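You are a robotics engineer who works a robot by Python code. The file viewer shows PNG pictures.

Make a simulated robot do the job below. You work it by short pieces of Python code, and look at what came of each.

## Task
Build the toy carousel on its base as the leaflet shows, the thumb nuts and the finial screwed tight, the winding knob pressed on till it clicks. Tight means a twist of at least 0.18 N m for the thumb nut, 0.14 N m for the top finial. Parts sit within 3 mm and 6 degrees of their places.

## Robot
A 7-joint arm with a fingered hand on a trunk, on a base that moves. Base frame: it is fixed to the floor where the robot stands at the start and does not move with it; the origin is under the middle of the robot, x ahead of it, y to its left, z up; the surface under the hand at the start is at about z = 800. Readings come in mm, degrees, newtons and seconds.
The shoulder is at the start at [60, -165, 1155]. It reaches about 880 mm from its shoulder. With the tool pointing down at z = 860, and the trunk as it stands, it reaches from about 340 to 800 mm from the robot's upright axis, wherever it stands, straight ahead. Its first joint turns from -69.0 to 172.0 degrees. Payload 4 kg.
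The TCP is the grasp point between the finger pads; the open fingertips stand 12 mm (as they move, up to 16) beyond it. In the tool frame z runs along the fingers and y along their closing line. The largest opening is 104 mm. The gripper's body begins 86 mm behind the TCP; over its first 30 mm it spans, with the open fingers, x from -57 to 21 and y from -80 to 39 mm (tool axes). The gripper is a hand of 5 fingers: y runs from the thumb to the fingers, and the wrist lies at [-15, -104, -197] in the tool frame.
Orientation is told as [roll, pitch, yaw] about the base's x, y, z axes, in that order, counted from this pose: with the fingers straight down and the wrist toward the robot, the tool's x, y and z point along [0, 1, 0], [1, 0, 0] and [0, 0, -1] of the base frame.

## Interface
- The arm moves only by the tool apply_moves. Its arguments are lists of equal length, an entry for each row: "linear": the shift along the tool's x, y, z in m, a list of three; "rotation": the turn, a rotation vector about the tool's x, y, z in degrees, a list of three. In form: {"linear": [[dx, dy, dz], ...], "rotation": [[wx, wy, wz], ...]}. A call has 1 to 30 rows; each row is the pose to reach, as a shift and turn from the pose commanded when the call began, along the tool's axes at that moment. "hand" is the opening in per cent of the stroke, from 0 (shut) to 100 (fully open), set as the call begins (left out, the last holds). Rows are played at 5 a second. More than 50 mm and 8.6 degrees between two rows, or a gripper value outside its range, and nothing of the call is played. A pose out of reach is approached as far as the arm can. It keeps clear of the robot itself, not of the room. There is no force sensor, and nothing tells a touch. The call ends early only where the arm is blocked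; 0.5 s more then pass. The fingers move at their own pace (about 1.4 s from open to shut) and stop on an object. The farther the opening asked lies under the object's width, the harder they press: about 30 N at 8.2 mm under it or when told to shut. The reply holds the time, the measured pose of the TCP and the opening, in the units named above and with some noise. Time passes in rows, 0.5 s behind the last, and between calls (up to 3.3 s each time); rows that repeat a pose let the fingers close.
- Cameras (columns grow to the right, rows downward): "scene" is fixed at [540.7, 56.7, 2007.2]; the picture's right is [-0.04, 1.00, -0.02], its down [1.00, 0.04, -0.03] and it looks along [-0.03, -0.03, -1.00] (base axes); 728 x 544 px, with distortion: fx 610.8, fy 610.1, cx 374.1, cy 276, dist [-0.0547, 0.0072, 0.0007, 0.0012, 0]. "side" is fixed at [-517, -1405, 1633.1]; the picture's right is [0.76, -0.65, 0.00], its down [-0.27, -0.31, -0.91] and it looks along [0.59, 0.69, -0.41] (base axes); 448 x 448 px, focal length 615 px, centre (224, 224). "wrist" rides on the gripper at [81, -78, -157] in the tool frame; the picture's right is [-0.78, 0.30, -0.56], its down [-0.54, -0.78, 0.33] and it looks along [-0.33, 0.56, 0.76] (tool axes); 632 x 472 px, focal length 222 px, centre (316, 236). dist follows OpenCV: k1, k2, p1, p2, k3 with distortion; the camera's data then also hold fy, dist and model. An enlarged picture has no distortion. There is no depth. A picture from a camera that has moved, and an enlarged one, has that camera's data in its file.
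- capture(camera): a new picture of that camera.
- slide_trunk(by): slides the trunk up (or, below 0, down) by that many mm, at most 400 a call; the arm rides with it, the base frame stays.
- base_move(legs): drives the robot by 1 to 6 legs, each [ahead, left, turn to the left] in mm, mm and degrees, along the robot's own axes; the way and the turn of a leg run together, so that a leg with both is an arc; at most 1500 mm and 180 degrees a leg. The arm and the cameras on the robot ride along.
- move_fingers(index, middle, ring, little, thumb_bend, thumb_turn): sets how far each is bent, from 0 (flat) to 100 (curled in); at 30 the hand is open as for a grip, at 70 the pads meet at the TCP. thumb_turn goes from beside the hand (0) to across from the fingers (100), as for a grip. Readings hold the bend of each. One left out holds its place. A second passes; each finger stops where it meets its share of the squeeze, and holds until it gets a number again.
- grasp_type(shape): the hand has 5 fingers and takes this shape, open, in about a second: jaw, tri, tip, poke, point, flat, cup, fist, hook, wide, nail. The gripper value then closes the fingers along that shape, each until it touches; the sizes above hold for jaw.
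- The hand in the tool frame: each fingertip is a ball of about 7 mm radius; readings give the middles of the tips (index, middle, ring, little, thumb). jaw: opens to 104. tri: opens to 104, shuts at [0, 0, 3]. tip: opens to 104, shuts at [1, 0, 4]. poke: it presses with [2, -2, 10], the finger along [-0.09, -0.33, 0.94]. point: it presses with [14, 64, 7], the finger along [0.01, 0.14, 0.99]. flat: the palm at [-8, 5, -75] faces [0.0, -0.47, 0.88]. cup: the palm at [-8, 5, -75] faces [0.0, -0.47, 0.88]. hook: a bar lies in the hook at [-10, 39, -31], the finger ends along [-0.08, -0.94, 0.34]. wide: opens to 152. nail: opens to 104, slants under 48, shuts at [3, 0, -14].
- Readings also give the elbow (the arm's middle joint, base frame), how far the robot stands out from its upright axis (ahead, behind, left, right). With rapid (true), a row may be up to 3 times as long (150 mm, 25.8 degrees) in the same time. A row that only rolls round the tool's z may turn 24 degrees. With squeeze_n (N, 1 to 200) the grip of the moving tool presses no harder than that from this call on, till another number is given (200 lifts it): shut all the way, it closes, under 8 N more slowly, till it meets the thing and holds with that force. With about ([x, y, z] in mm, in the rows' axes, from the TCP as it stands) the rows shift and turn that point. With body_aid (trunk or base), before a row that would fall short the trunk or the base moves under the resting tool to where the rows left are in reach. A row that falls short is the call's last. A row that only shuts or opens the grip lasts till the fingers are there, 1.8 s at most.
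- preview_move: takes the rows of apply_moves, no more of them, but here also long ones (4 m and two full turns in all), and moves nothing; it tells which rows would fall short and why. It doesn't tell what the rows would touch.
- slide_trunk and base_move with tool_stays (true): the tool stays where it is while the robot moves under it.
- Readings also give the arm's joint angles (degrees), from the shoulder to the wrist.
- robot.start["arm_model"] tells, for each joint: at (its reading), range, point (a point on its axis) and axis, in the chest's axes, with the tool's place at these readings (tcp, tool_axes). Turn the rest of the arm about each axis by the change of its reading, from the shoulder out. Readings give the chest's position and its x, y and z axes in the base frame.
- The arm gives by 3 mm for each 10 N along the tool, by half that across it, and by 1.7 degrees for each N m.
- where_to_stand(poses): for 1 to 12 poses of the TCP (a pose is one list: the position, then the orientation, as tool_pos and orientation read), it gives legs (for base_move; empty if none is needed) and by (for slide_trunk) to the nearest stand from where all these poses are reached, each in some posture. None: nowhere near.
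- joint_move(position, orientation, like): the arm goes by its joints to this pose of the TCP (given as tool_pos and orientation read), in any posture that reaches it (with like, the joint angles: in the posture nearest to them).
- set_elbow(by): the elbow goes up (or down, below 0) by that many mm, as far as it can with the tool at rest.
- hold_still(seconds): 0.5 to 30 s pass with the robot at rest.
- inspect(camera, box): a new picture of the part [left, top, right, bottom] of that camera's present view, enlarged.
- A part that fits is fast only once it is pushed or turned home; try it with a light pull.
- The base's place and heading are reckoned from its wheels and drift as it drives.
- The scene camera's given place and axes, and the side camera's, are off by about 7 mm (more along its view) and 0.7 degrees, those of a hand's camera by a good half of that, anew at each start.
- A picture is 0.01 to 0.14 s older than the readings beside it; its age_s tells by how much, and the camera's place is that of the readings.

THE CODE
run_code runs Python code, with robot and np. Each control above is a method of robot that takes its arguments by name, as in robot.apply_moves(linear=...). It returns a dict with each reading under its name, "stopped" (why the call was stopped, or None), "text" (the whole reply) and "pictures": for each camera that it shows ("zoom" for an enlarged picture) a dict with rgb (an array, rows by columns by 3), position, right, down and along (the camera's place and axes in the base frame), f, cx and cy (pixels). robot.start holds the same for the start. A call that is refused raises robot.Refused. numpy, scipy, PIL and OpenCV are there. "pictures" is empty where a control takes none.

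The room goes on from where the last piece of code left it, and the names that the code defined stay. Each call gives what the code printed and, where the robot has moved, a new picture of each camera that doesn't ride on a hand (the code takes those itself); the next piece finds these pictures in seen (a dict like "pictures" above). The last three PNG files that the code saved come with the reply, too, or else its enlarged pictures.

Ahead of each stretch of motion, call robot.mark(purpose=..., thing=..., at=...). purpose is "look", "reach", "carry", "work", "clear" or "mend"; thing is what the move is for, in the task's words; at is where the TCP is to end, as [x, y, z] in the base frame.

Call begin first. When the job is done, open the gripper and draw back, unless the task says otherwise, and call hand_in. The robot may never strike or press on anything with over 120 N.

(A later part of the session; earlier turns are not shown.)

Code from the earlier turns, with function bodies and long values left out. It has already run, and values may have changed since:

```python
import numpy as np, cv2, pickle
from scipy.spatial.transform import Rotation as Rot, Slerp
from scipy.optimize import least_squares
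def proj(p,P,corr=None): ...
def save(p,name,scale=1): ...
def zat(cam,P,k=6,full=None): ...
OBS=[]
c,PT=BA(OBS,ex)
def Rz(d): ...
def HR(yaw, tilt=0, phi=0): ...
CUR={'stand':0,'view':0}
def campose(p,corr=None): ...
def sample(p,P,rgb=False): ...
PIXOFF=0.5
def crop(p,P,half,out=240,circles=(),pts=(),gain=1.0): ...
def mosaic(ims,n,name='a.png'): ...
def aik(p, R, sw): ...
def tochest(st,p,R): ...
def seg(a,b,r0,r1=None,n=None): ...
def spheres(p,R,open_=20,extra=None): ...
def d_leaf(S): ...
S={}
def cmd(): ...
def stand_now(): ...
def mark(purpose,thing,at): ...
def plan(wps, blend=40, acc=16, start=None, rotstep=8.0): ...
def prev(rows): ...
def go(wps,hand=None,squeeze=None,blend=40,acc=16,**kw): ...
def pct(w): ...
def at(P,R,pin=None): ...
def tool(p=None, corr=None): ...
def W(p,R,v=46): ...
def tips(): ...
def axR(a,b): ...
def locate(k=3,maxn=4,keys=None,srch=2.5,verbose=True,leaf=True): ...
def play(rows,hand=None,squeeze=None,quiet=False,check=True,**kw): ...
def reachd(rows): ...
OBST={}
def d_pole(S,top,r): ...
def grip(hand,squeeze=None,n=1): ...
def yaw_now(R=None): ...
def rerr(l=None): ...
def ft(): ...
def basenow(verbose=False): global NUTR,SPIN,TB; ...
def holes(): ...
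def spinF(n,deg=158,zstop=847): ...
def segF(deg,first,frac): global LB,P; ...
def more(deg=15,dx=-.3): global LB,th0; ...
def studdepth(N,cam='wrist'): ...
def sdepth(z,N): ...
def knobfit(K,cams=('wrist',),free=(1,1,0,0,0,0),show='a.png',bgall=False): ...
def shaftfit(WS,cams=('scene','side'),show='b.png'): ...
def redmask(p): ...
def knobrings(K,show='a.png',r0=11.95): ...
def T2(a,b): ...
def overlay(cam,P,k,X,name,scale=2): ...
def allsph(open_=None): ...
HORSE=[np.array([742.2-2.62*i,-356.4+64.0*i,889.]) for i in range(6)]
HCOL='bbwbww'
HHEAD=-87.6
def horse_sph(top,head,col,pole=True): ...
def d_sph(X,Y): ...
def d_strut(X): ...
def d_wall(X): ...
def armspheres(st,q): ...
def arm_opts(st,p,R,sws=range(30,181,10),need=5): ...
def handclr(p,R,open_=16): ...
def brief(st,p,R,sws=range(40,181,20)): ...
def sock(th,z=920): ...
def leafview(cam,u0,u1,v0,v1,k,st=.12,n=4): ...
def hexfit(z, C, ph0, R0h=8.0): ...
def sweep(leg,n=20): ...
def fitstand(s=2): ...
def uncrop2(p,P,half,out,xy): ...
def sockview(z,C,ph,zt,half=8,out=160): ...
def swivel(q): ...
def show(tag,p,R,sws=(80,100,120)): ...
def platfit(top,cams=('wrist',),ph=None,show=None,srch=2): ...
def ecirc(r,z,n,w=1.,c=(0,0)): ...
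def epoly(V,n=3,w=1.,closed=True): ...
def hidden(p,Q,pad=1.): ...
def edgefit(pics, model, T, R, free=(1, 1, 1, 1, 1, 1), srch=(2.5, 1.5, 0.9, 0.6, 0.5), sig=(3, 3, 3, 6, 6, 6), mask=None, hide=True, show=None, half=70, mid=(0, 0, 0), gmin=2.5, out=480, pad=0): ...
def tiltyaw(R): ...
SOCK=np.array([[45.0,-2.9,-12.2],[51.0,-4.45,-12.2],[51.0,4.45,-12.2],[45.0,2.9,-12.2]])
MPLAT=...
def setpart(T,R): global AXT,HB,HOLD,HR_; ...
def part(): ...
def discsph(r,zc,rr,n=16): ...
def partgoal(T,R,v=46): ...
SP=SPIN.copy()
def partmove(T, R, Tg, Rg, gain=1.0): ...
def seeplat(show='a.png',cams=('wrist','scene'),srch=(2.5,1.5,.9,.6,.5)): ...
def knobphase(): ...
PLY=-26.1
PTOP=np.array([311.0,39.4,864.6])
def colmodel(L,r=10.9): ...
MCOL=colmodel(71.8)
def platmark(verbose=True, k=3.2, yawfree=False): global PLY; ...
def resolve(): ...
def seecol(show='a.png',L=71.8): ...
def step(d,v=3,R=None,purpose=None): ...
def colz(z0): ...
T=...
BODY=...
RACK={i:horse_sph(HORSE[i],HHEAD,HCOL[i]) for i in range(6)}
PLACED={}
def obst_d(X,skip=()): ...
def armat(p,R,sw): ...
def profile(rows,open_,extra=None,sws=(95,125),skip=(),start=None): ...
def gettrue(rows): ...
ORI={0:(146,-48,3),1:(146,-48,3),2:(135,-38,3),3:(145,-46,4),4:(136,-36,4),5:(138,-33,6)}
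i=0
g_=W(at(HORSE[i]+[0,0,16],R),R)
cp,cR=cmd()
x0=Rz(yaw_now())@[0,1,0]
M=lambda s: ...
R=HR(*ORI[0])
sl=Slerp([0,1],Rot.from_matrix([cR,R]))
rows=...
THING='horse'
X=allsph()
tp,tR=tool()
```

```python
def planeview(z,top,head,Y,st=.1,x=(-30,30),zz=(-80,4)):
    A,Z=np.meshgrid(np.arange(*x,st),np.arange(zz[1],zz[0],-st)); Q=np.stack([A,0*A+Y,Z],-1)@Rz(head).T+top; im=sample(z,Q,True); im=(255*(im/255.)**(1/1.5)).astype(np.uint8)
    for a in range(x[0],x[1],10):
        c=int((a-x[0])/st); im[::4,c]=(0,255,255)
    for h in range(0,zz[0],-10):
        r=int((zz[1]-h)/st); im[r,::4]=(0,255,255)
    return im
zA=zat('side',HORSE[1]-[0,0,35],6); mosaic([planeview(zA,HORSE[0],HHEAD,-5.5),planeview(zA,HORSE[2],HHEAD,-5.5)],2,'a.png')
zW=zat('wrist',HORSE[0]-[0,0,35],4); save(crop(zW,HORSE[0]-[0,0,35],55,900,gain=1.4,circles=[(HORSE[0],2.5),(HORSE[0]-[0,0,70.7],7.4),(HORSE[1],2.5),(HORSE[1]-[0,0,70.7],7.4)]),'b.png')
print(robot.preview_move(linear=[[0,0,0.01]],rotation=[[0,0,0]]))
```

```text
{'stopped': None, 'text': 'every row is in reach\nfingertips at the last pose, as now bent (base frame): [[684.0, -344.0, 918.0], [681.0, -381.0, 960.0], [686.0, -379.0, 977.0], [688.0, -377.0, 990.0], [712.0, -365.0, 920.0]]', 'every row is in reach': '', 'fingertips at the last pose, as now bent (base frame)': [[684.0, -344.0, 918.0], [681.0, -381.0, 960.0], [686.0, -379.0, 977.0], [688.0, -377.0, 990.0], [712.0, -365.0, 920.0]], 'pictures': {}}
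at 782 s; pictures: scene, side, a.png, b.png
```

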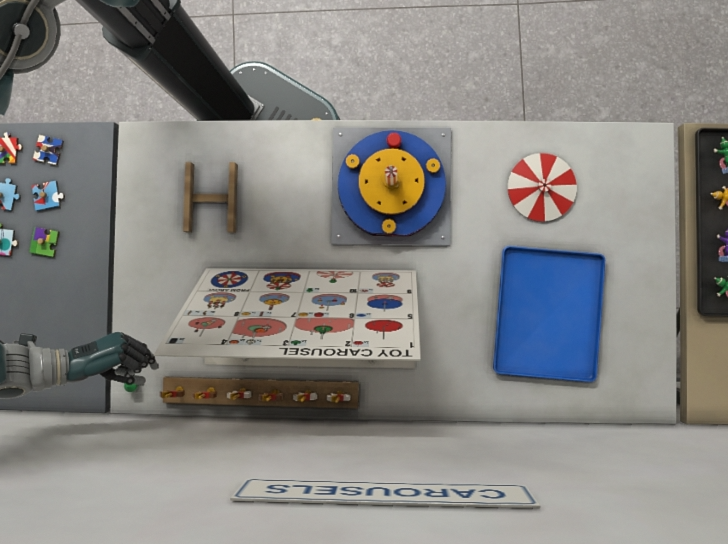

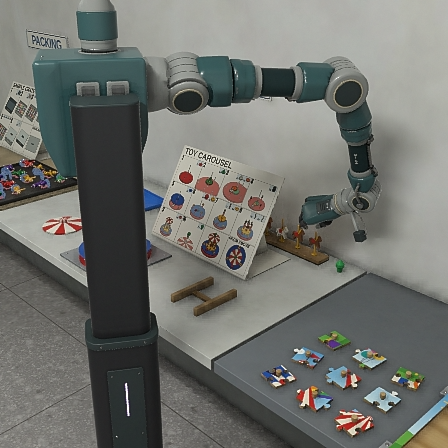

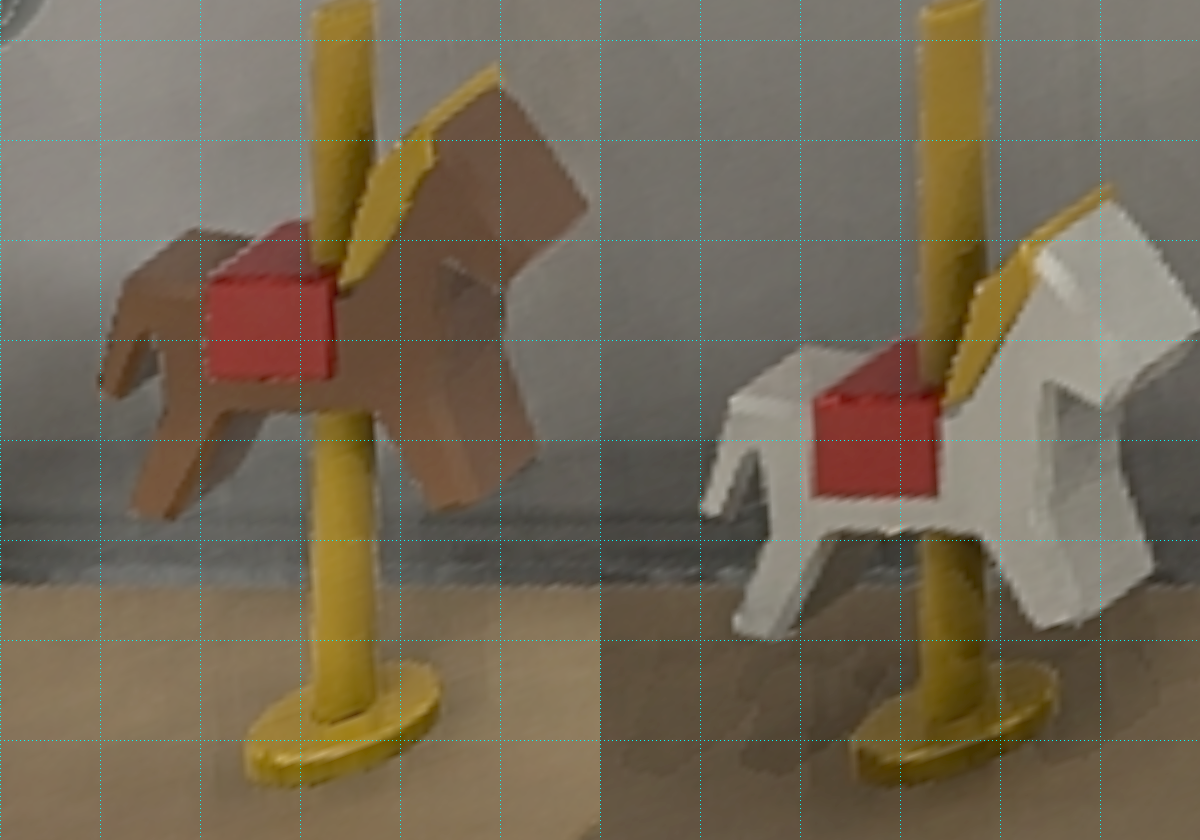

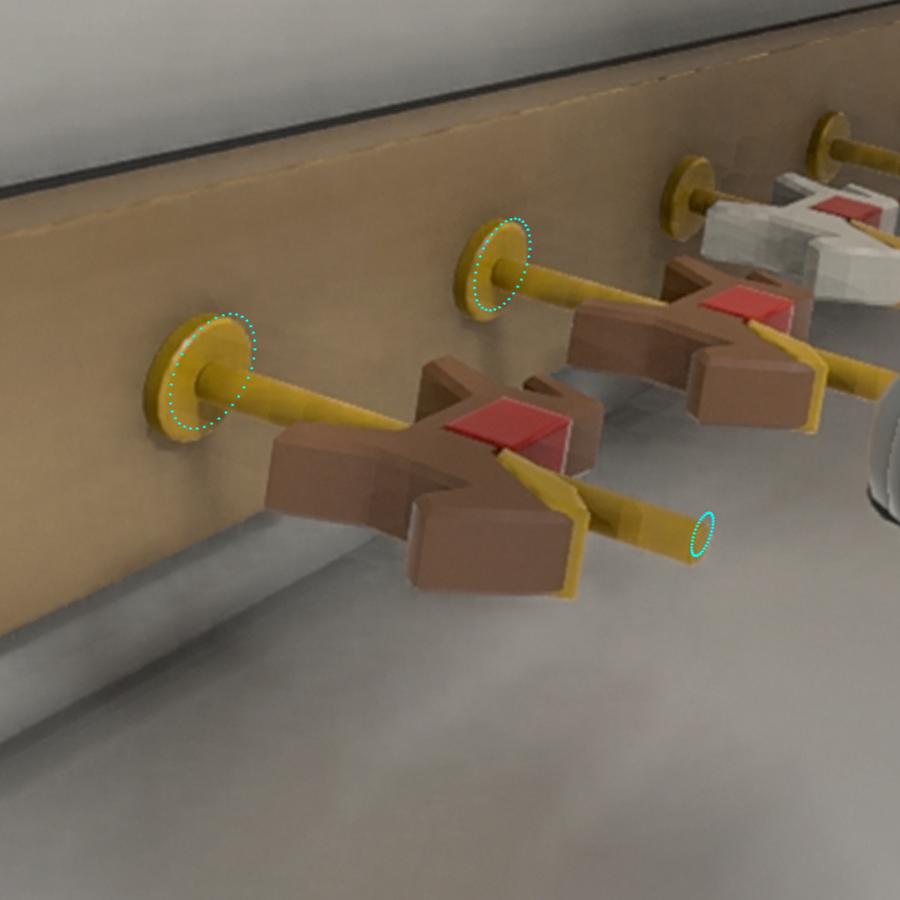

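```python
open('lib32.py','w').write('''
HP=np.array([(342,292),(415,148),(434,148),(512,262),(497,295),(440,265),(437,365),(466,505),(428,509),(380,412),(222,410),(172,519),(133,516),(165,410),(159,340),(148,335),(120,399),(101,386),(124,293),(150,288),(208,290)],float)
HP=np.c_[HP[:,0]/10-30,4-HP[:,1]/10]
_m=np.zeros((700,700),np.uint8); cv2.fillPoly(_m,[np.round(np.c_[(HP[:,0]+35)*10,-HP[:,1]*10]).astype(np.int32)],1); HSD=cv2.distanceTransform(_m,cv2.DIST_L2,5)/10
CZ=-70.6; CB=-73.5; CR=7.5
def hinside(Q,dz):
    u=np.clip(((Q[...,0]+35)*10).astype(int),0,699); v=np.clip((-(Q[...,2]-dz)*10).astype(int),0,699); r=np.hypot(Q[...,0],Q[...,1])
    return ((HSD[v,u]>.3)&(np.abs(Q[...,1])<5.15))|((r<2.2)&(Q[...,2]<-.3)&(Q[...,2]>CB))|((r<CR-.35)&(Q[...,2]<CZ-.3)&(Q[...,2]>CB+.3))|((Q[...,0]>-8.9)&(Q[...,0]<3)&(np.abs(Q[...,1])<5.7)&(Q[...,2]-dz<-24.5)&(Q[...,2]-dz>-33.8))
def eline(a,b,w=1.,st=1.6):
    a=np.array(a,float); b=np.array(b,float); L=np.linalg.norm(b-a); n=max(int(L/st),1); m=min(1.2/L,.5); return np.array([[*(a+(b-a)*s),*((b-a)/L),w] for s in np.linspace(m,1-m,n)])
def hedges(dz):
    o=[]; n=len(HP)
    for i in range(2,n-1):
        a,b=HP[i],HP[i+1]
        for Y in(-5.3,5.3): o.append(eline([a[0],Y,a[1]+dz],[b[0],Y,b[1]+dz],.8))
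    for i in(3,4,7,8,11,12,16,17,18): o.append(eline([HP[i,0],-4.7,HP[i,1]+dz],[HP[i,0],4.7,HP[i,1]+dz],.7))
    sx=(-9.1,3.3); zt,zb=-24.2+dz,-34.2+dz
    for Y in(-6.,6.):
        V=[(sx[0],Y,zt),(sx[1],Y,zt),(sx[1],Y,zb),(sx[0],Y,zb)]
        for k in range(4): o.append(eline(V[k],V[(k+1)%4],1.2))
        o.append(eline([4.2,Y*.96,-24.5+dz],[11.5,Y*.96,-10.2+dz]))
    o.append(eline([sx[0],-6,zt],[sx[0],6,zt])); o.append(eline([11.8,-5.8,-9.6+dz],[11.8,5.8,-9.6+dz]))
    o+=[ecirc(CR-.1,CZ-.2,36,1.3),ecirc(CR,CB,36,1.3),ecirc(2.3,-.2,12)]
    return np.vstack(o)
HE={'b':hedges(0),'w':hedges(-11.8)}
def hmodel(col):
    dz=0 if col=='b' else -11.8
    def m(p,T,R):
        t=R.T@(campose(p)[0]-T); e=np.array([-t[1],t[0],0])/np.hypot(t[0],t[1]); M=np.vstack([HE[col]]+[eline(e*s*2.5+[0,0,-1],e*s*2.5+[0,0,CZ+1],1.,2.) for s in(-1,1)])
        d=t-M[:,:3]; d/=np.linalg.norm(d,axis=1)[:,None]; Q=M[:,None,:3]+d[:,None]*np.arange(.7,75,.5)[None,:,None]; return M[~hinside(Q,dz).any(1)]
    return m
''')
exec(open('lib32.py').read())
for i in(0,1,2):
    pics=[zat('side',HORSE[i]-[0,0,35],6),zat('scene',HORSE[i]-[0,0,35],6)]
    T,R,sd,info=edgefit(pics,hmodel(HCOL[i]),HORSE[i],Rz(HHEAD),hide=False,show='a.png' if i==0 else ('c.png' if i==2 else None),mid=(0,0,-37),half=45,out=640,srch=(1.2,.9,.6,.5)); print(i,T.round(2),tiltyaw(R),sd,info)
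    if i==0: T0,R0h=T,R
T,R,sd,info=edgefit([zW],hmodel('b'),T0,R0h,hide=False,show='b.png',mid=(0,0,-37),half=45,out=800,srch=(1.5,1.2,.9,.6,.5)); print('wrist',T.round(2),tiltyaw(R),sd,info)
```

```text
0 [ 742.93 -355.71  888.58] (array([0.2, 0.4]), -87.9) [0.06 0.07 0.05 0.08 0.1  0.14] [('side', 249, 0.57), ('scene', 191, 0.59)]
1 [ 739.77 -292.29  888.97] (array([0.1, 0.4]), -87.7) [0.05 0.07 0.05 0.08 0.08 0.2 ] [('side', 246, 0.54), ('scene', 188, 0.43)]
2 [ 737.46 -228.75  888.39] (array([-0.2, -0.6]), -87.2) [0.06 0.07 0.05 0.1  0.09 0.16] [('side', 246, 0.57), ('scene', 211, 0.57)]
wrist [ 739.61 -364.89  892.87] (array([-0.9, -2.1]), -89.8) [0.27 0.59 0.31 0.17 0.11 0.23] [('wrist', 234, 0.64)]
at 782 s; pictures: a.png, c.png, b.png
```

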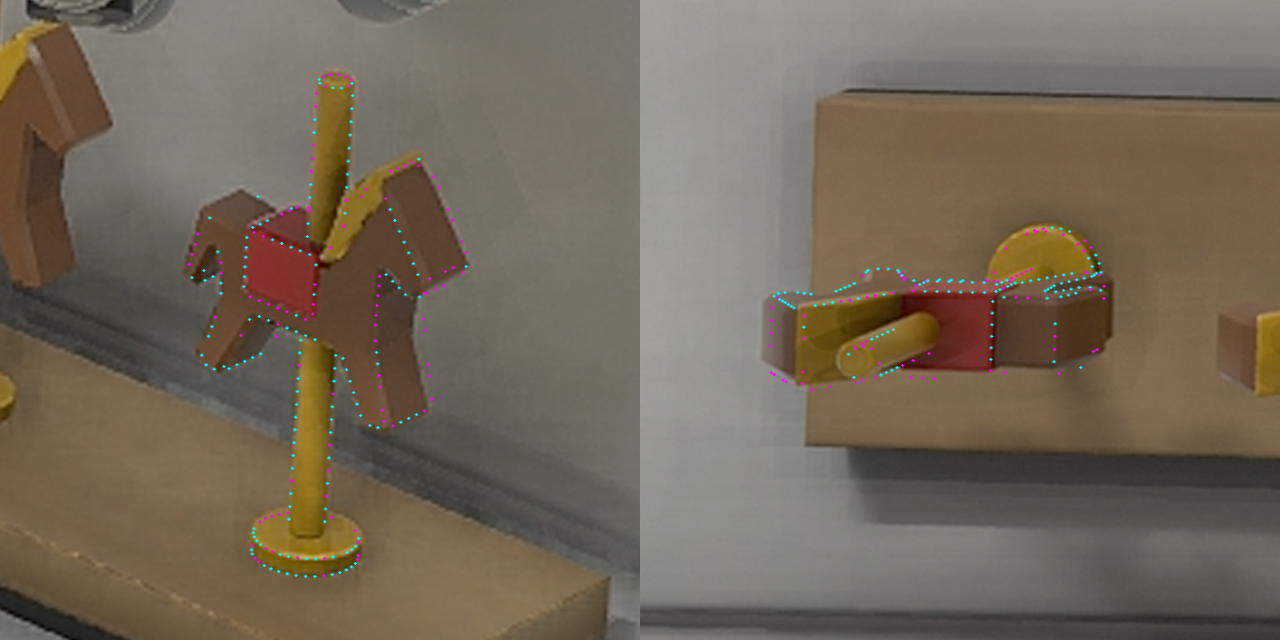

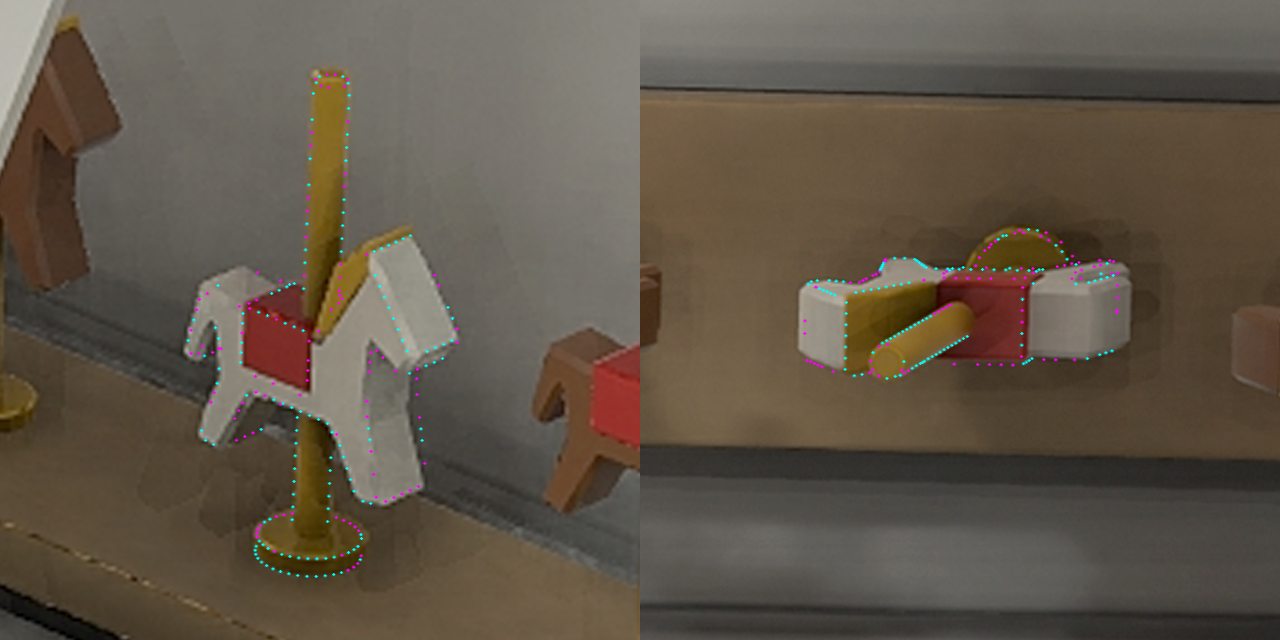

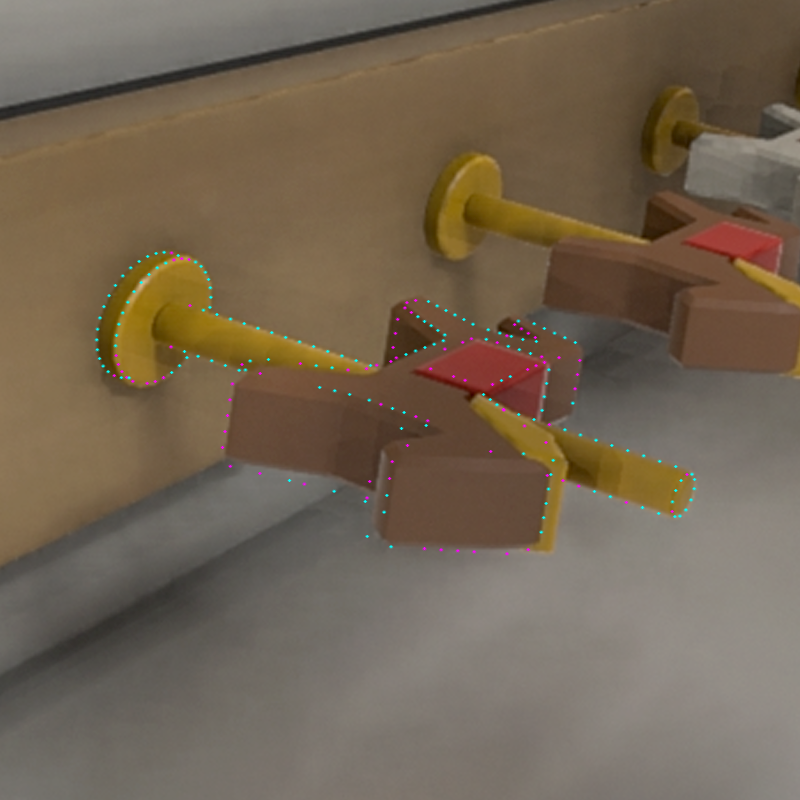

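```python
open('lib33.py','w').write('''
# x: profile (42), half width, chamfer, saddle x0 x1 zt zb hw, mane a(2) b(2) hw, collar r zt zb, pole r, white dz
def hparts(x,dz,e):
    P=x[:42].reshape(21,2); hw,ch,s0,s1,zt,zb,sh,ma,mza,mb,mzb,mh,cr,cz,cb,pr=x[42:58]; o=[]
    def ln(a,b,n,w=1.):
        a=np.array(a,float); b=np.array(b,float); s=(np.arange(n)+.5)/n*.84+.08; o.append(np.c_[a+(b-a)*s[:,None],np.tile((b-a)/np.linalg.norm(b-a),(n,1)),np.full(n,w)])
    for i in range(2,20):
        n=max(int(np.linalg.norm(HP[i]-HP[i+1])/1.6),1)
        for Y in(-hw,hw): ln([P[i,0],Y,P[i,1]+dz],[P[i+1,0],Y,P[i+1,1]+dz],n,.8)
    for i in(3,4,7,8,11,12,16,17,18): ln([P[i,0],-hw+.6,P[i,1]+dz],[P[i,0],hw-.6,P[i,1]+dz],5,.7)
    for Y in(-1,1):
        V=[(s0,Y*sh,zt+dz),(s1,Y*sh,zt+dz),(s1,Y*sh,zb+dz),(s0,Y*sh,zb+dz)]
        for k in range(4): ln(V[k],V[(k+1)%4],6,1.2)
        ln([ma,Y*mh,mza+dz],[mb,Y*mh,mzb+dz],8,.6)
    ln([s0,-sh,zt+dz],[s0,sh,zt+dz],6); ln([mb+.3,-mh,mzb+dz+.5],[mb+.3,mh,mzb+dz+.5],6)
    o+=[ecirc(cr-.1,cz,36,1.3),ecirc(cr,cb,36,1.3),ecirc(pr-.2,-.2,12)]
    for s in(-1,1): ln(e*s*pr+[0,0,4],e*s*pr+[0,0,-75],40)
    M=np.vstack(o); return M
def hvis(M,t,dz):
    d=t-M[:,:3]; d/=np.linalg.norm(d,axis=1)[:,None]; Q=M[:,None,:3]+d[:,None]*np.arange(.8,75,.5)[None,:,None]; return ~hinside(Q,dz).any(1)&(M[:,2]<0)
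def hinside(Q,dz):
    hw,ch,s0,s1,zt,zb,sh,ma,mza,mb,mzb,mh,cr,cz,cb,pr=HX[42:58]
    u=np.clip(((Q[...,0]+35)*10).astype(int),0,699); v=np.clip((-(Q[...,2]-dz)*10).astype(int),0,699); r=np.hypot(Q[...,0],Q[...,1])
    return ((HSD[v,u]>.25)&(np.abs(Q[...,1])<hw-.12))|((r<pr-.3)&(Q[...,2]<-.3)&(Q[...,2]>cb))|((r<cr-.35)&(Q[...,2]<cz-.15)&(Q[...,2]>cb+.3))|((Q[...,0]>s0+.2)&(Q[...,0]<s1-.2)&(np.abs(Q[...,1])<sh-.25)&(Q[...,2]-dz<zt-.25)&(Q[...,2]-dz>zb+.25))
def sethx(x):
    global HX,HSD
    HX=x.copy(); P=x[:42].reshape(21,2); m=np.zeros((700,700),np.uint8); cv2.fillPoly(m,[np.round(np.c_[(P[:,0]+35)*10,-P[:,1]*10]).astype(np.int32)],1); HSD=cv2.distanceTransform(m,cv2.DIST_L2,5)/10
def hmodel(col):
    def m(p,T,R):
        dz=0 if col=='b' else HX[58]; t=R.T@(campose(p)[0]-T); M=hparts(HX,dz,np.array([-t[1],t[0],0])/np.hypot(t[0],t[1])); return M[hvis(M,t,dz)]
    return m
def corresp(p,M,T,R,sr,gmin=2.5):
    if '_b' not in p: p['_b']=cv2.GaussianBlur(p['rgb'].astype(np.float32),(0,0),.8)
    im=p['_b']; Q=M[:,:3]@R.T+T; uv=proj(p,Q); tg=proj(p,Q+M[:,3:6]@R.T*.1)-uv; n=np.c_[-tg[:,1],tg[:,0]]/np.linalg.norm(tg,axis=1)[:,None]
    t,Rc=campose(p); sc=p['f']/((Q-t)@Rc)[:,2]; H,Wd=im.shape[:2]; ok=(uv[:,0]>8)&(uv[:,0]<Wd-8)&(uv[:,1]>8)&(uv[:,1]<H-8)
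    s=np.linspace(-sr,sr,31); G=(uv[:,None]+n[:,None]*(s[None,:,None]*sc[:,None,None])-PIXOFF).astype(np.float32); v=cv2.remap(im,G[...,0],G[...,1],cv2.INTER_CUBIC)
    g=np.linalg.norm(np.gradient(v,axis=1),axis=2)/((s[1]-s[0])*sc[:,None]); j=g.argmax(1); gm=g.max(1); w=np.clip(g-.6*gm[:,None],0,None)*(np.abs(np.arange(31)[None]-j[:,None])<7)+1e-9
    e=(w*s).sum(1)/w.sum(1); ok&=(j>0)&(j<30)&(gm>gmin); return ok,uv+n*(e*sc)[:,None],n/sc[:,None],M[:,6]*np.clip(gm/12,.3,1)/np.hypot(.12,.35/sc)
def light(p): return {k:v for k,v in p.items() if k not in('rgb','_g','_b')}
''')
exec(open('lib33.py').read())
HPs=HP+[-.4,-.25]; X0=np.r_[HPs.ravel(),5.0,.7,-9.4,3.0,-24.4,-34.4,5.4,3.9,-24.7,11.2,-10.4,5.3,7.8,-70.7,-73.5,2.5,-11.8]; sethx(X0)
views=[(i,zat(c,HORSE[i]-[0,0,35],6)) for i in range(6) for c in(('side','scene') if i<3 else ('scene',))]+[(0,zW),(1,zW)]
y=np.r_[X0,np.zeros(36),np.zeros(3)]; H0=[h.copy() for h in HORSE]
def hpose(y,i,p): z=y[59+6*i:65+6*i]; return H0[i]+z[:3]+(y[-3:] if p['cam']=='wrist' else 0),axR(z[3],z[4])@Rz(HHEAD+z[5])
sg=np.r_[np.full(42,.6),np.full(17,.5),np.tile([1,1,.3,.3,.3,2],6),[1,1,1]]; y0=y.copy()
for sr in(1.4,1.1,.9,.7,.6,.5):
    D=[]; sethx(y[:59])
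    for i,p in views:
        T,R=hpose(y,i,p); t=R.T@(campose(p)[0]-T); e=np.array([-t[1],t[0],0])/np.hypot(t[0],t[1]); dz=0 if HCOL[i]=='b' else y[58]; M=hparts(y,dz,e); ok,u,n,w=corresp(p,M,T,R,sr); ok&=hvis(M,t,dz); D.append((i,p,e,ok,u[ok],n[ok],w[ok]))
    def res(y):
        o=[(y-y0)/sg]
        for i,p,e,ok,u,n,w in D:
            T,R=hpose(y,i,p); M=hparts(y,0 if HCOL[i]=='b' else y[58],e)[ok,:3]; r=((proj(p,M@R.T+T)-u)*n).sum(1)*w; o.append(np.sign(r)*np.sqrt(np.log1p((r/1.2)**2))*.7)
        return np.concatenate(o)
    y=least_squares(res,y,max_nfev=4).x
sethx(y[:59]); print(y[42:59].round(2),'wrist shift',y[-3:].round(2)); print(y[59:-3].reshape(6,6).round(1))
HORSE=[H0[i]+y[59+6*i:62+6*i] for i in range(6)]; HROT=[hpose(y,i,views[0][1])[1] for i in range(6)]
T,R,sd,info=edgefit([views[0][1],views[1][1]],hmodel('b'),HORSE[0],HROT[0],hide=False,show='a.png',mid=(0,0,-37),half=45,out=640,srch=(.9,.6,.5)); print(T.round(2),tiltyaw(R),info)
T,R,sd,info=edgefit([zW],hmodel('b'),HORSE[0]+y[-3:],HROT[0],free=(1,0,1,1,1,1),hide=False,show='b.png',mid=(0,0,-37),half=45,out=800,srch=(1.2,.9,.6,.5)); print('wrist',T.round(2),tiltyaw(R),sd,info)
```

```text
[  4.93   0.7   -9.98   2.64 -24.29 -34.28   5.39   3.21 -24.27  11.75 -10.59   5.79   8.02 -71.03 -73.47   2.59 -11.99] wrist shift [ 0.4  -1.39  0.41]
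[[ 0.1 -0.1  0.2 -0.1 -0.1 -0.2]
 [ 0.3 -0.1  0.1 -0.  -0.1 -0.3]
 [ 0.5  0.   0.  -0.2 -0.1 -0.2]
 [ 0.7 -0.2  0.  -0.  -0.  -0.1]
 [ 1.  -0.2  0.  -0.   0.  -0.2]
 [ 1.  -0.2  0.  -0.1 -0.  -0.2]]
[ 742.25 -356.45  889.19] (array([-0.1,  0.1]), -87.7) [('side', 276, 0.72), ('scene', 239, 0.82)]
wrist [ 742.72 -357.88  889.58] (array([-0.1,  0. ]), -88.1) [0.05 0.   0.05 0.07 0.07 0.15] [('wrist', 258, 0.82)]
at 782 s; pictures: a.png, b.png
```

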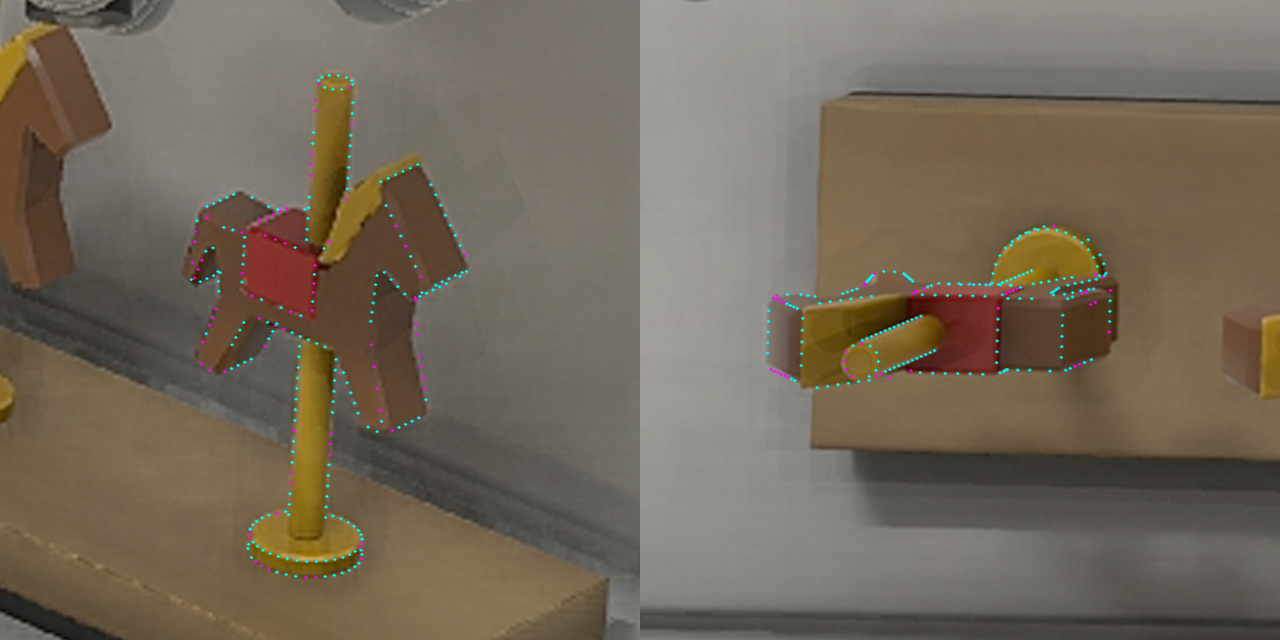

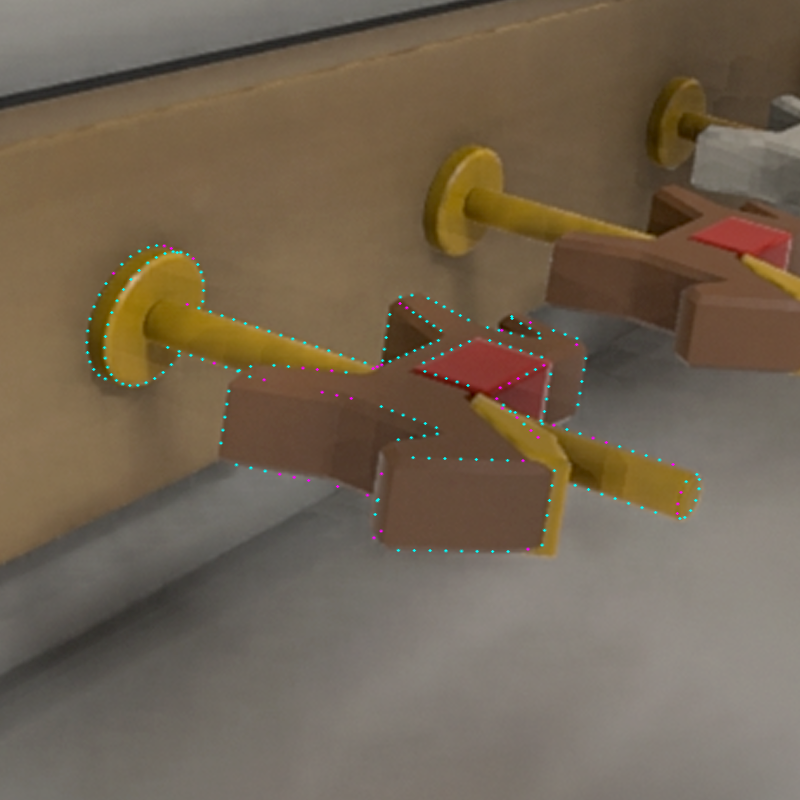

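```python
open('lib34.py','w').write('''
PINH=np.array([.6,-.4,3.4]); HDEP={'b':5.5,'w':7.}
def rackmark(ids,verbose=True):
    v=CUR['view']; OBS[:]=[o for o in OBS if not(o[0].startswith('hm_') and o[1].get('view')==v)]; out=[]
    for i in ids:
        z=zat('wrist',HORSE[i]-[0,0,37],4); T,R,sd,info=edgefit([z],hmodel(HCOL[i]),HORSE[i],HROT[i],free=(1,0,1,0,0,0),srch=(2.5,1.6,1,.7,.5),pad=-1); out.append((i,(T-HORSE[i]).round(1).tolist(),info[0][1:]))
        if info[0][1]<50 or info[0][2]<.55: continue
        for j,d in enumerate(([0,0,-25],[0,0,-65])):
            n='hm_%d_%d_%d'%(v,i,j); PT[n]=HORSE[i]+d; OBS.append((n,light(z),proj(z,T+d),1.2))
    resolve()
    if verbose: print('  rack seen',out,'err',rerr()[0])
def pinchoff(P,yaw):
    tp,tR=tool(); return Rz(-yaw)@(tp+tR@PINH-P)
def tipview(P,name='a.png',cams=('scene','side','wrist'),half=30,circles=()):
    ims=[]
    for c in cams:
        z=zat(c,P,6 if c!='wrist' else 4); im=crop(z,P,half,460,gain=1.4,circles=circles); t,Rc=campose(z); k=460/(2*half*z['f']/((P-t)@Rc)[2])
        for f in tips()[[0,4]]:
            u=(proj(z,f)-proj(z,P))*k+230; cv2.circle(im,(int(u[0]*16),int(u[1]*16)),int(7*z['f']/((f-t)@Rc)[2]*k*16),(255,0,0),1,cv2.LINE_AA,4)
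        ims.append(im)
    mosaic(ims,len(ims),name)
''')
exec(open('lib34.py').read())
RACK={i:horse_sph(HORSE[i]-[0,0,1],HHEAD,HCOL[i]) for i in range(6)}; basenow(True)
rackmark([0,1]); ORI[0]=ORI[1]=(143,-48,1); i=0; R=HR(*ORI[i]); S['bias']=(np.array([0,-.8,1.2]),np.eye(3)); PN=HORSE[i]-[0,0,HDEP['b']]; g_=W(at(PN,R,PINH),R)
rows=plan([(g_[0]+[-3,-2,26],R,24),(g_[0],R,8)],blend=16,acc=9); rows+=[rows[-1]]; print(len(rows),profile(rows,20,sws=(125,150)))
mark('reach','horse',g_[0]); play(rows); locate(leaf=False,verbose=False); rackmark([0,1]); print('pinch off (along closing, across, z)',pinchoff(PN,143).round(1),{k:round(v) for k,v in obst_d(allsph()).items() if v<60}); tipview(PN)
```

```text
base [274.6 -37.  846.6] 0.6 [312.7  41.  973.7] 0.84 turn -3.6 True
  rack seen [(0, [1.0, 0.0, -0.6], (256, 0.78)), (1, [0.9, 0.0, -0.3], (253, 0.79))] err [-0.7 -3.4  1.3]
8 h043/61,60 h030/45,44 h019/27,26 h013/20,19 h08/18,17 h05/17,16 h01/16,15 h01/16,15
t 784.9 p [ 739.1 -357.8  886.5] err [-1.6 -0.8  1.3] [-0.   0.1 -0.1] w 17.9 q [29, 78, -106, 51, -143, -66, 151] 
  rack seen [(0, [0.9, 0.0, -1.5], (252, 0.83)), (1, [0.8, 0.0, -1.6], (191, 0.79))] err [-1.6 -0.1  2.4]
pinch off (along closing, across, z) [1.7 0.4 1.2] {'rack': 60, 'wall': 20, 'h0': 1, 'h1': 30}
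at 785 s; pictures: scene, side, a.png
```

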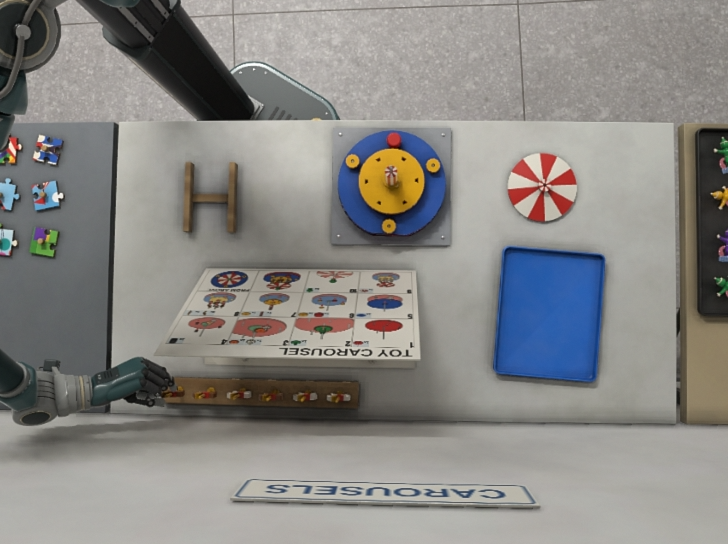

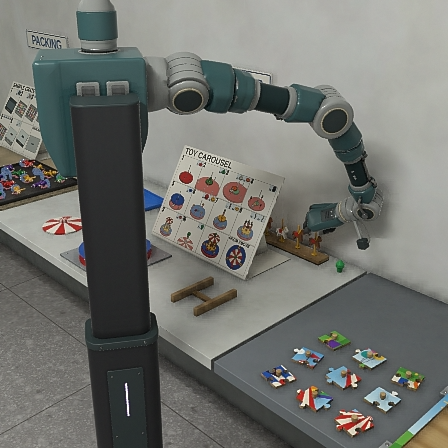

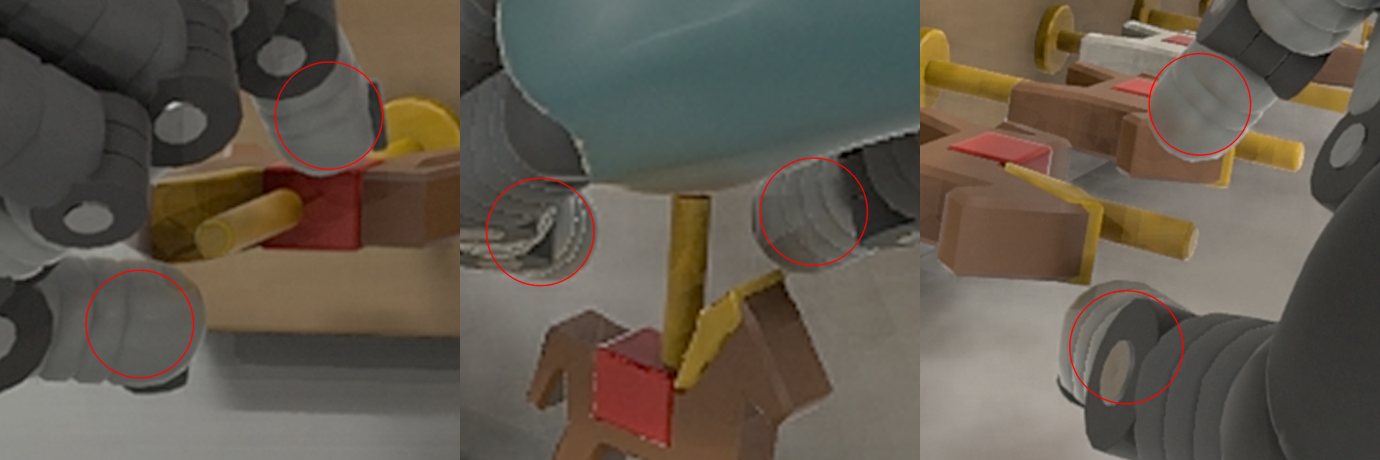

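```python
def seehorse(col,T0,R0h,cams=('wrist',),free=(1,1,1,1,1,1),sig=(1.5,1.5,1.5,6,6,6),show='a.png',srch=(2.5,1.6,1,.7,.5)):
    pics=[zat(c,T0+R0h@[0,0,-40],3.6 if c=='wrist' else 6) for c in cams]
    return edgefit(pics,hmodel(col),T0,R0h,free=free,sig=sig,show=show,mid=(0,0,-40),half=50,out=460,srch=srch,pad=-1)
off=pinchoff(PN,143); d=Rz(143)@(-(off+[.5,0,0])*[.6,.6,.7]); cp,cR=cmd(); mark('reach','horse',cp+d)
play([(cp+d,cR)]*7,hand=0,squeeze=5,check=False); locate(leaf=False,verbose=False); rackmark([1]); print(pinchoff(PN,143).round(1),np.array(S['r']['fingertips'])[[0,4]].tolist())
T,R,sd,info=seehorse('b',HORSE[0],HROT[0],cams=('wrist','side','scene'),show='b.png'); print((T-HORSE[0]).round(2),tiltyaw(R),sd,info); tipview(PN)
```

```text
t 786.6 p [ 741.2 -357.6  885.9] err [-0.7  0.1  1.6] [-0.   0.1 -0.1] w 0.0 q [29, 77, -106, 50, -142, -66, 152] 
  rack seen [(1, [-0.5, 0.0, -0.1], (133, 0.65))] err [-2.  -1.2  0.8]
[ 0.   1.3 -1.2] [[2.3, 4.5, 3.1], [0.7, -11.9, 3.0]]
[ 2.1  -0.68  0.12] (array([ 1.4, -0.3]), -88.8) [0.05 0.07 0.03 0.07 0.05 0.12] [('wrist', 190, 0.66), ('side', 244, 0.64), ('scene', 139, 0.81)]
at 787 s; pictures: scene, side, b.png, a.png
```

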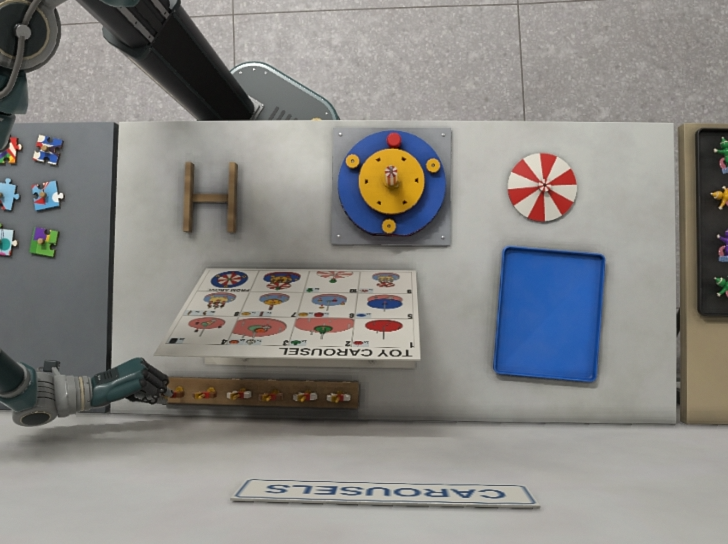

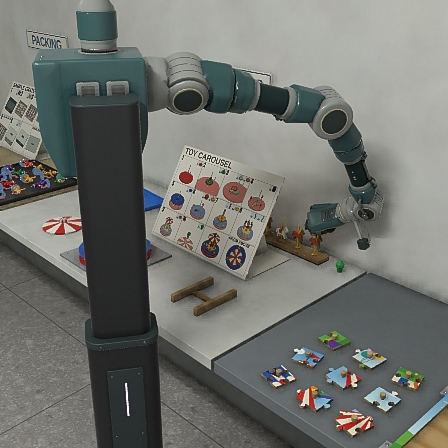

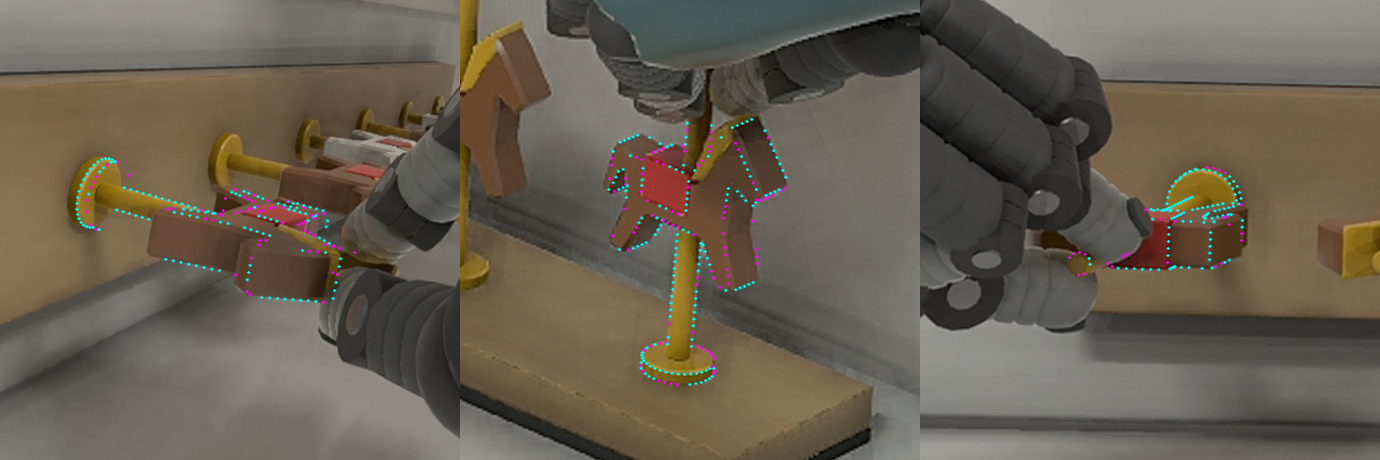

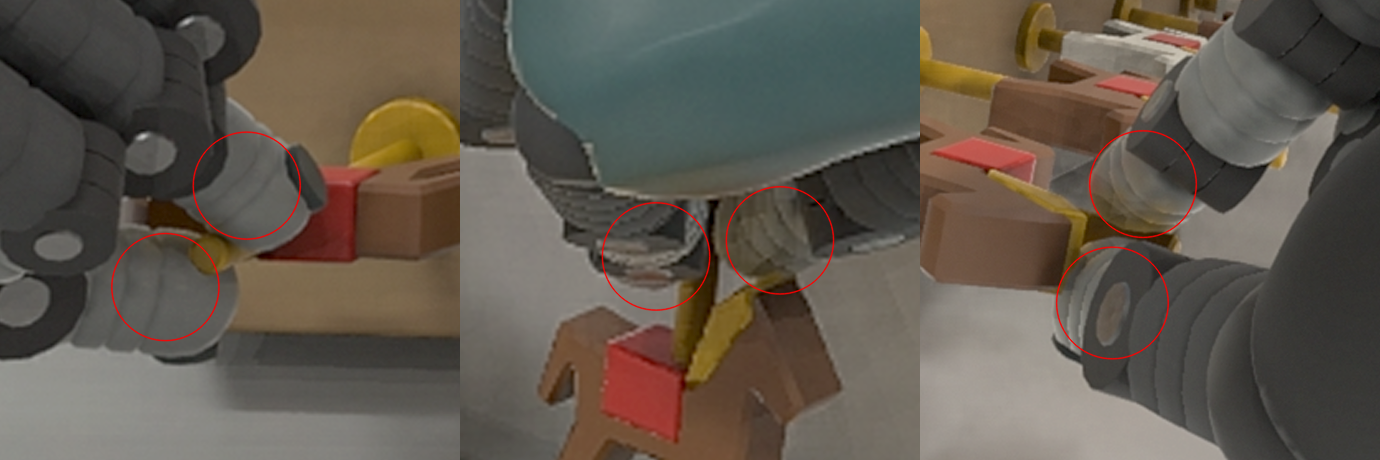

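```python
setpart(T,R); cp,cR=cmd(); p=cp+[-1.2,.4,24]; mark('carry','horse',p); go([(cp+[-1.2,.4,5],cR,3),(p,cR,6)],acc=4,blend=2); locate(leaf=False,verbose=False); rackmark([1]); print(np.array(S['r']['fingertips'])[[0,4]].tolist())
T0,R0h=part(); T,R,sd,info=seehorse('b',T0,R0h,cams=('wrist','side','scene'),show='b.png',srch=(4,3,2,1.3,.8,.5)); print((T-T0).round(2),T.round(1),tiltyaw(R),sd,info)
B=T+R@[0,0,-78]; mosaic([crop(zat(c,B,6),B-[0,0,6],22,460,gain=1.5) for c in('wrist','side','scene')],3,'a.png')
```

```text
t 788.1 p [ 739.2 -358.4  909.7] err [-1.4 -1.1  1.4] [-0.1 -0.  -0.1] w 0.0 q [32, 82, -105, 57, -145, -64, 152] 
  rack seen [(1, [0.6, 0.0, -2.0], (228, 0.81))] err [-2.2 -0.8  2.6]
[[2.3, 4.5, 3.1], [0.7, -11.9, 3.0]]
[-0.47 -0.69 -2.04] [ 742.5 -357.1  913.1] (array([-2.4,  0.5]), -89.8) [0.04 0.08 0.03 0.07 0.05 0.09] [('wrist', 228, 0.8), ('side', 248, 0.68), ('scene', 126, 0.82)]
at 788 s; pictures: scene, side, b.png, a.png
```

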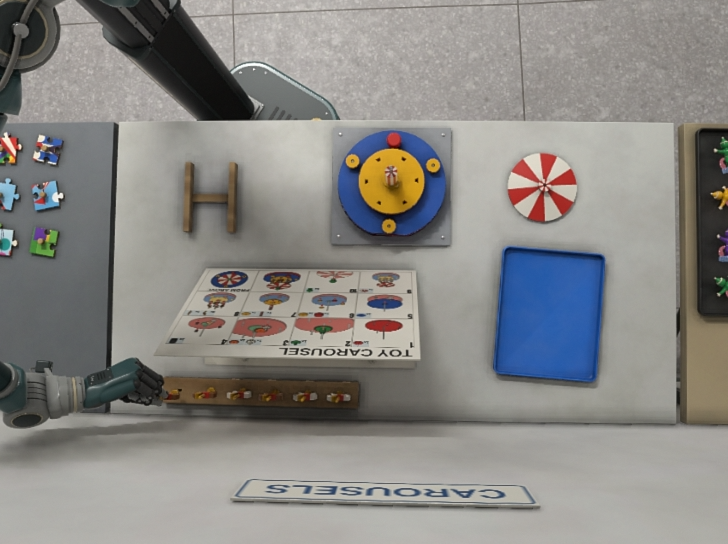

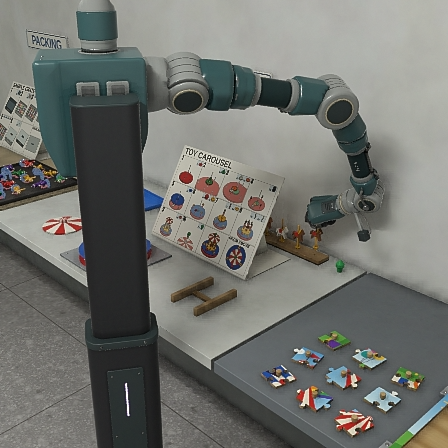

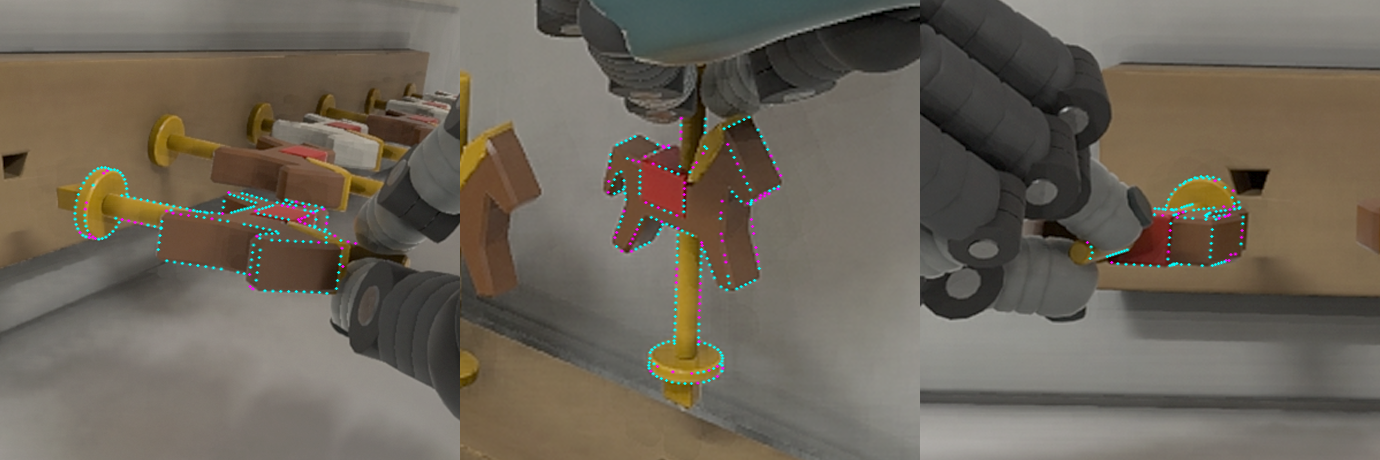

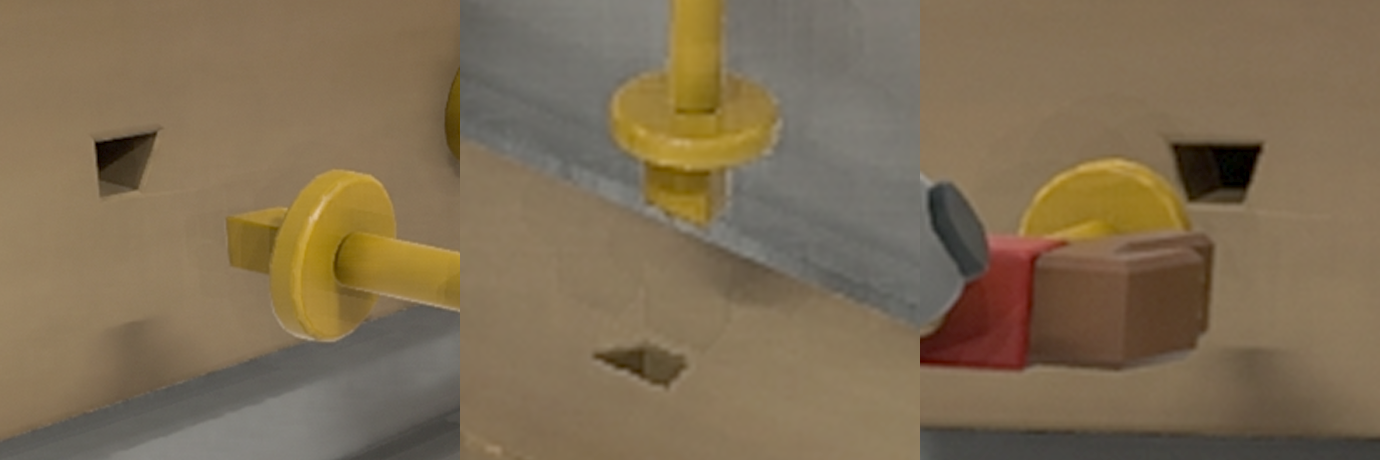

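```python
setpart(T,R); TH,RH=T,R
# rack socket against the pole's axis, with the platform's socket outline
SK=epoly(SOCK-[48,0,-12.2],5,1.); P0=HORSE[0]+[0,0,-73.5]; pics=[zat('scene',P0,6),zat('wrist',P0,6),zat('side',P0,6)]
Ts,Rs_,sd,info=edgefit(pics[:1],SK,P0,Rz(HHEAD-90),free=(1,1,0,0,0,1),hide=False,show='a.png',half=8,out=400,srch=(1.2,.8,.5)); print('rack socket',(Ts-P0).round(2),tiltyaw(Rs_),info)
def pegm(wo,wi,yo,yi,zb):
    V=np.array([[wo,yo,zb],[-wo,yo,zb],[-wi,yi,zb],[wi,yi,zb]]); return V
ims=[]
for c in('wrist','side'):
    z=zat(c,B,6); V=pegm(3.8,2.5,-2.5,2.5,-82); E=np.vstack([epoly(V,8)]+[eline(v,v+[0,0,8],st=.8) for v in V]); im=crop(z,B,11,500,gain=1.5); t,Rc=campose(z); k=500/(22*z['f']/((B-t)@Rc)[2])
    for q in (proj(z,E[:,:3]@R.T+T)-proj(z,B))*k+250: cv2.circle(im,(int(q[0]),int(q[1])),1,(0,255,255),-1)
    ims.append(im)
mosaic(ims,2,'b.png')
def platnow(verbose=True,show=None):
    global PTOP,PLY,SP
    z=zat('scene',PTOP,6); M=MPLAT[64:]; T,R,sd,info=edgefit([z],M,PTOP,Rz(PLY),free=(1,1,0,0,0,1),srch=(2.5,1.5,.9,.6,.5),mask=S.get('pmask'),show=show,mid=(0,0,-12))
    if info[0][1]>40 and info[0][2]>.55: PTOP=T; PLY=tiltyaw(R)[1]; SP=np.r_[T[:2],973.7]; OBST['spin']=(SP,3); OBST['col']=(np.r_[SP[:2],936.8],11)
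    if verbose: print('  platform',T.round(2),tiltyaw(R)[1],info,sd[[0,1,5]])
platnow(show='c.png')
```

```text
rack socket [ 0.09 -0.03  0.  ] (array([0., 0.]), -177.5) [('scene', 20, 1.0)]
  platform [311.31  40.55 864.6 ] -25.8 [('scene', 178, 0.78)] [0.03 0.03 0.1 ]
at 788 s; pictures: a.png, b.png, c.png
```

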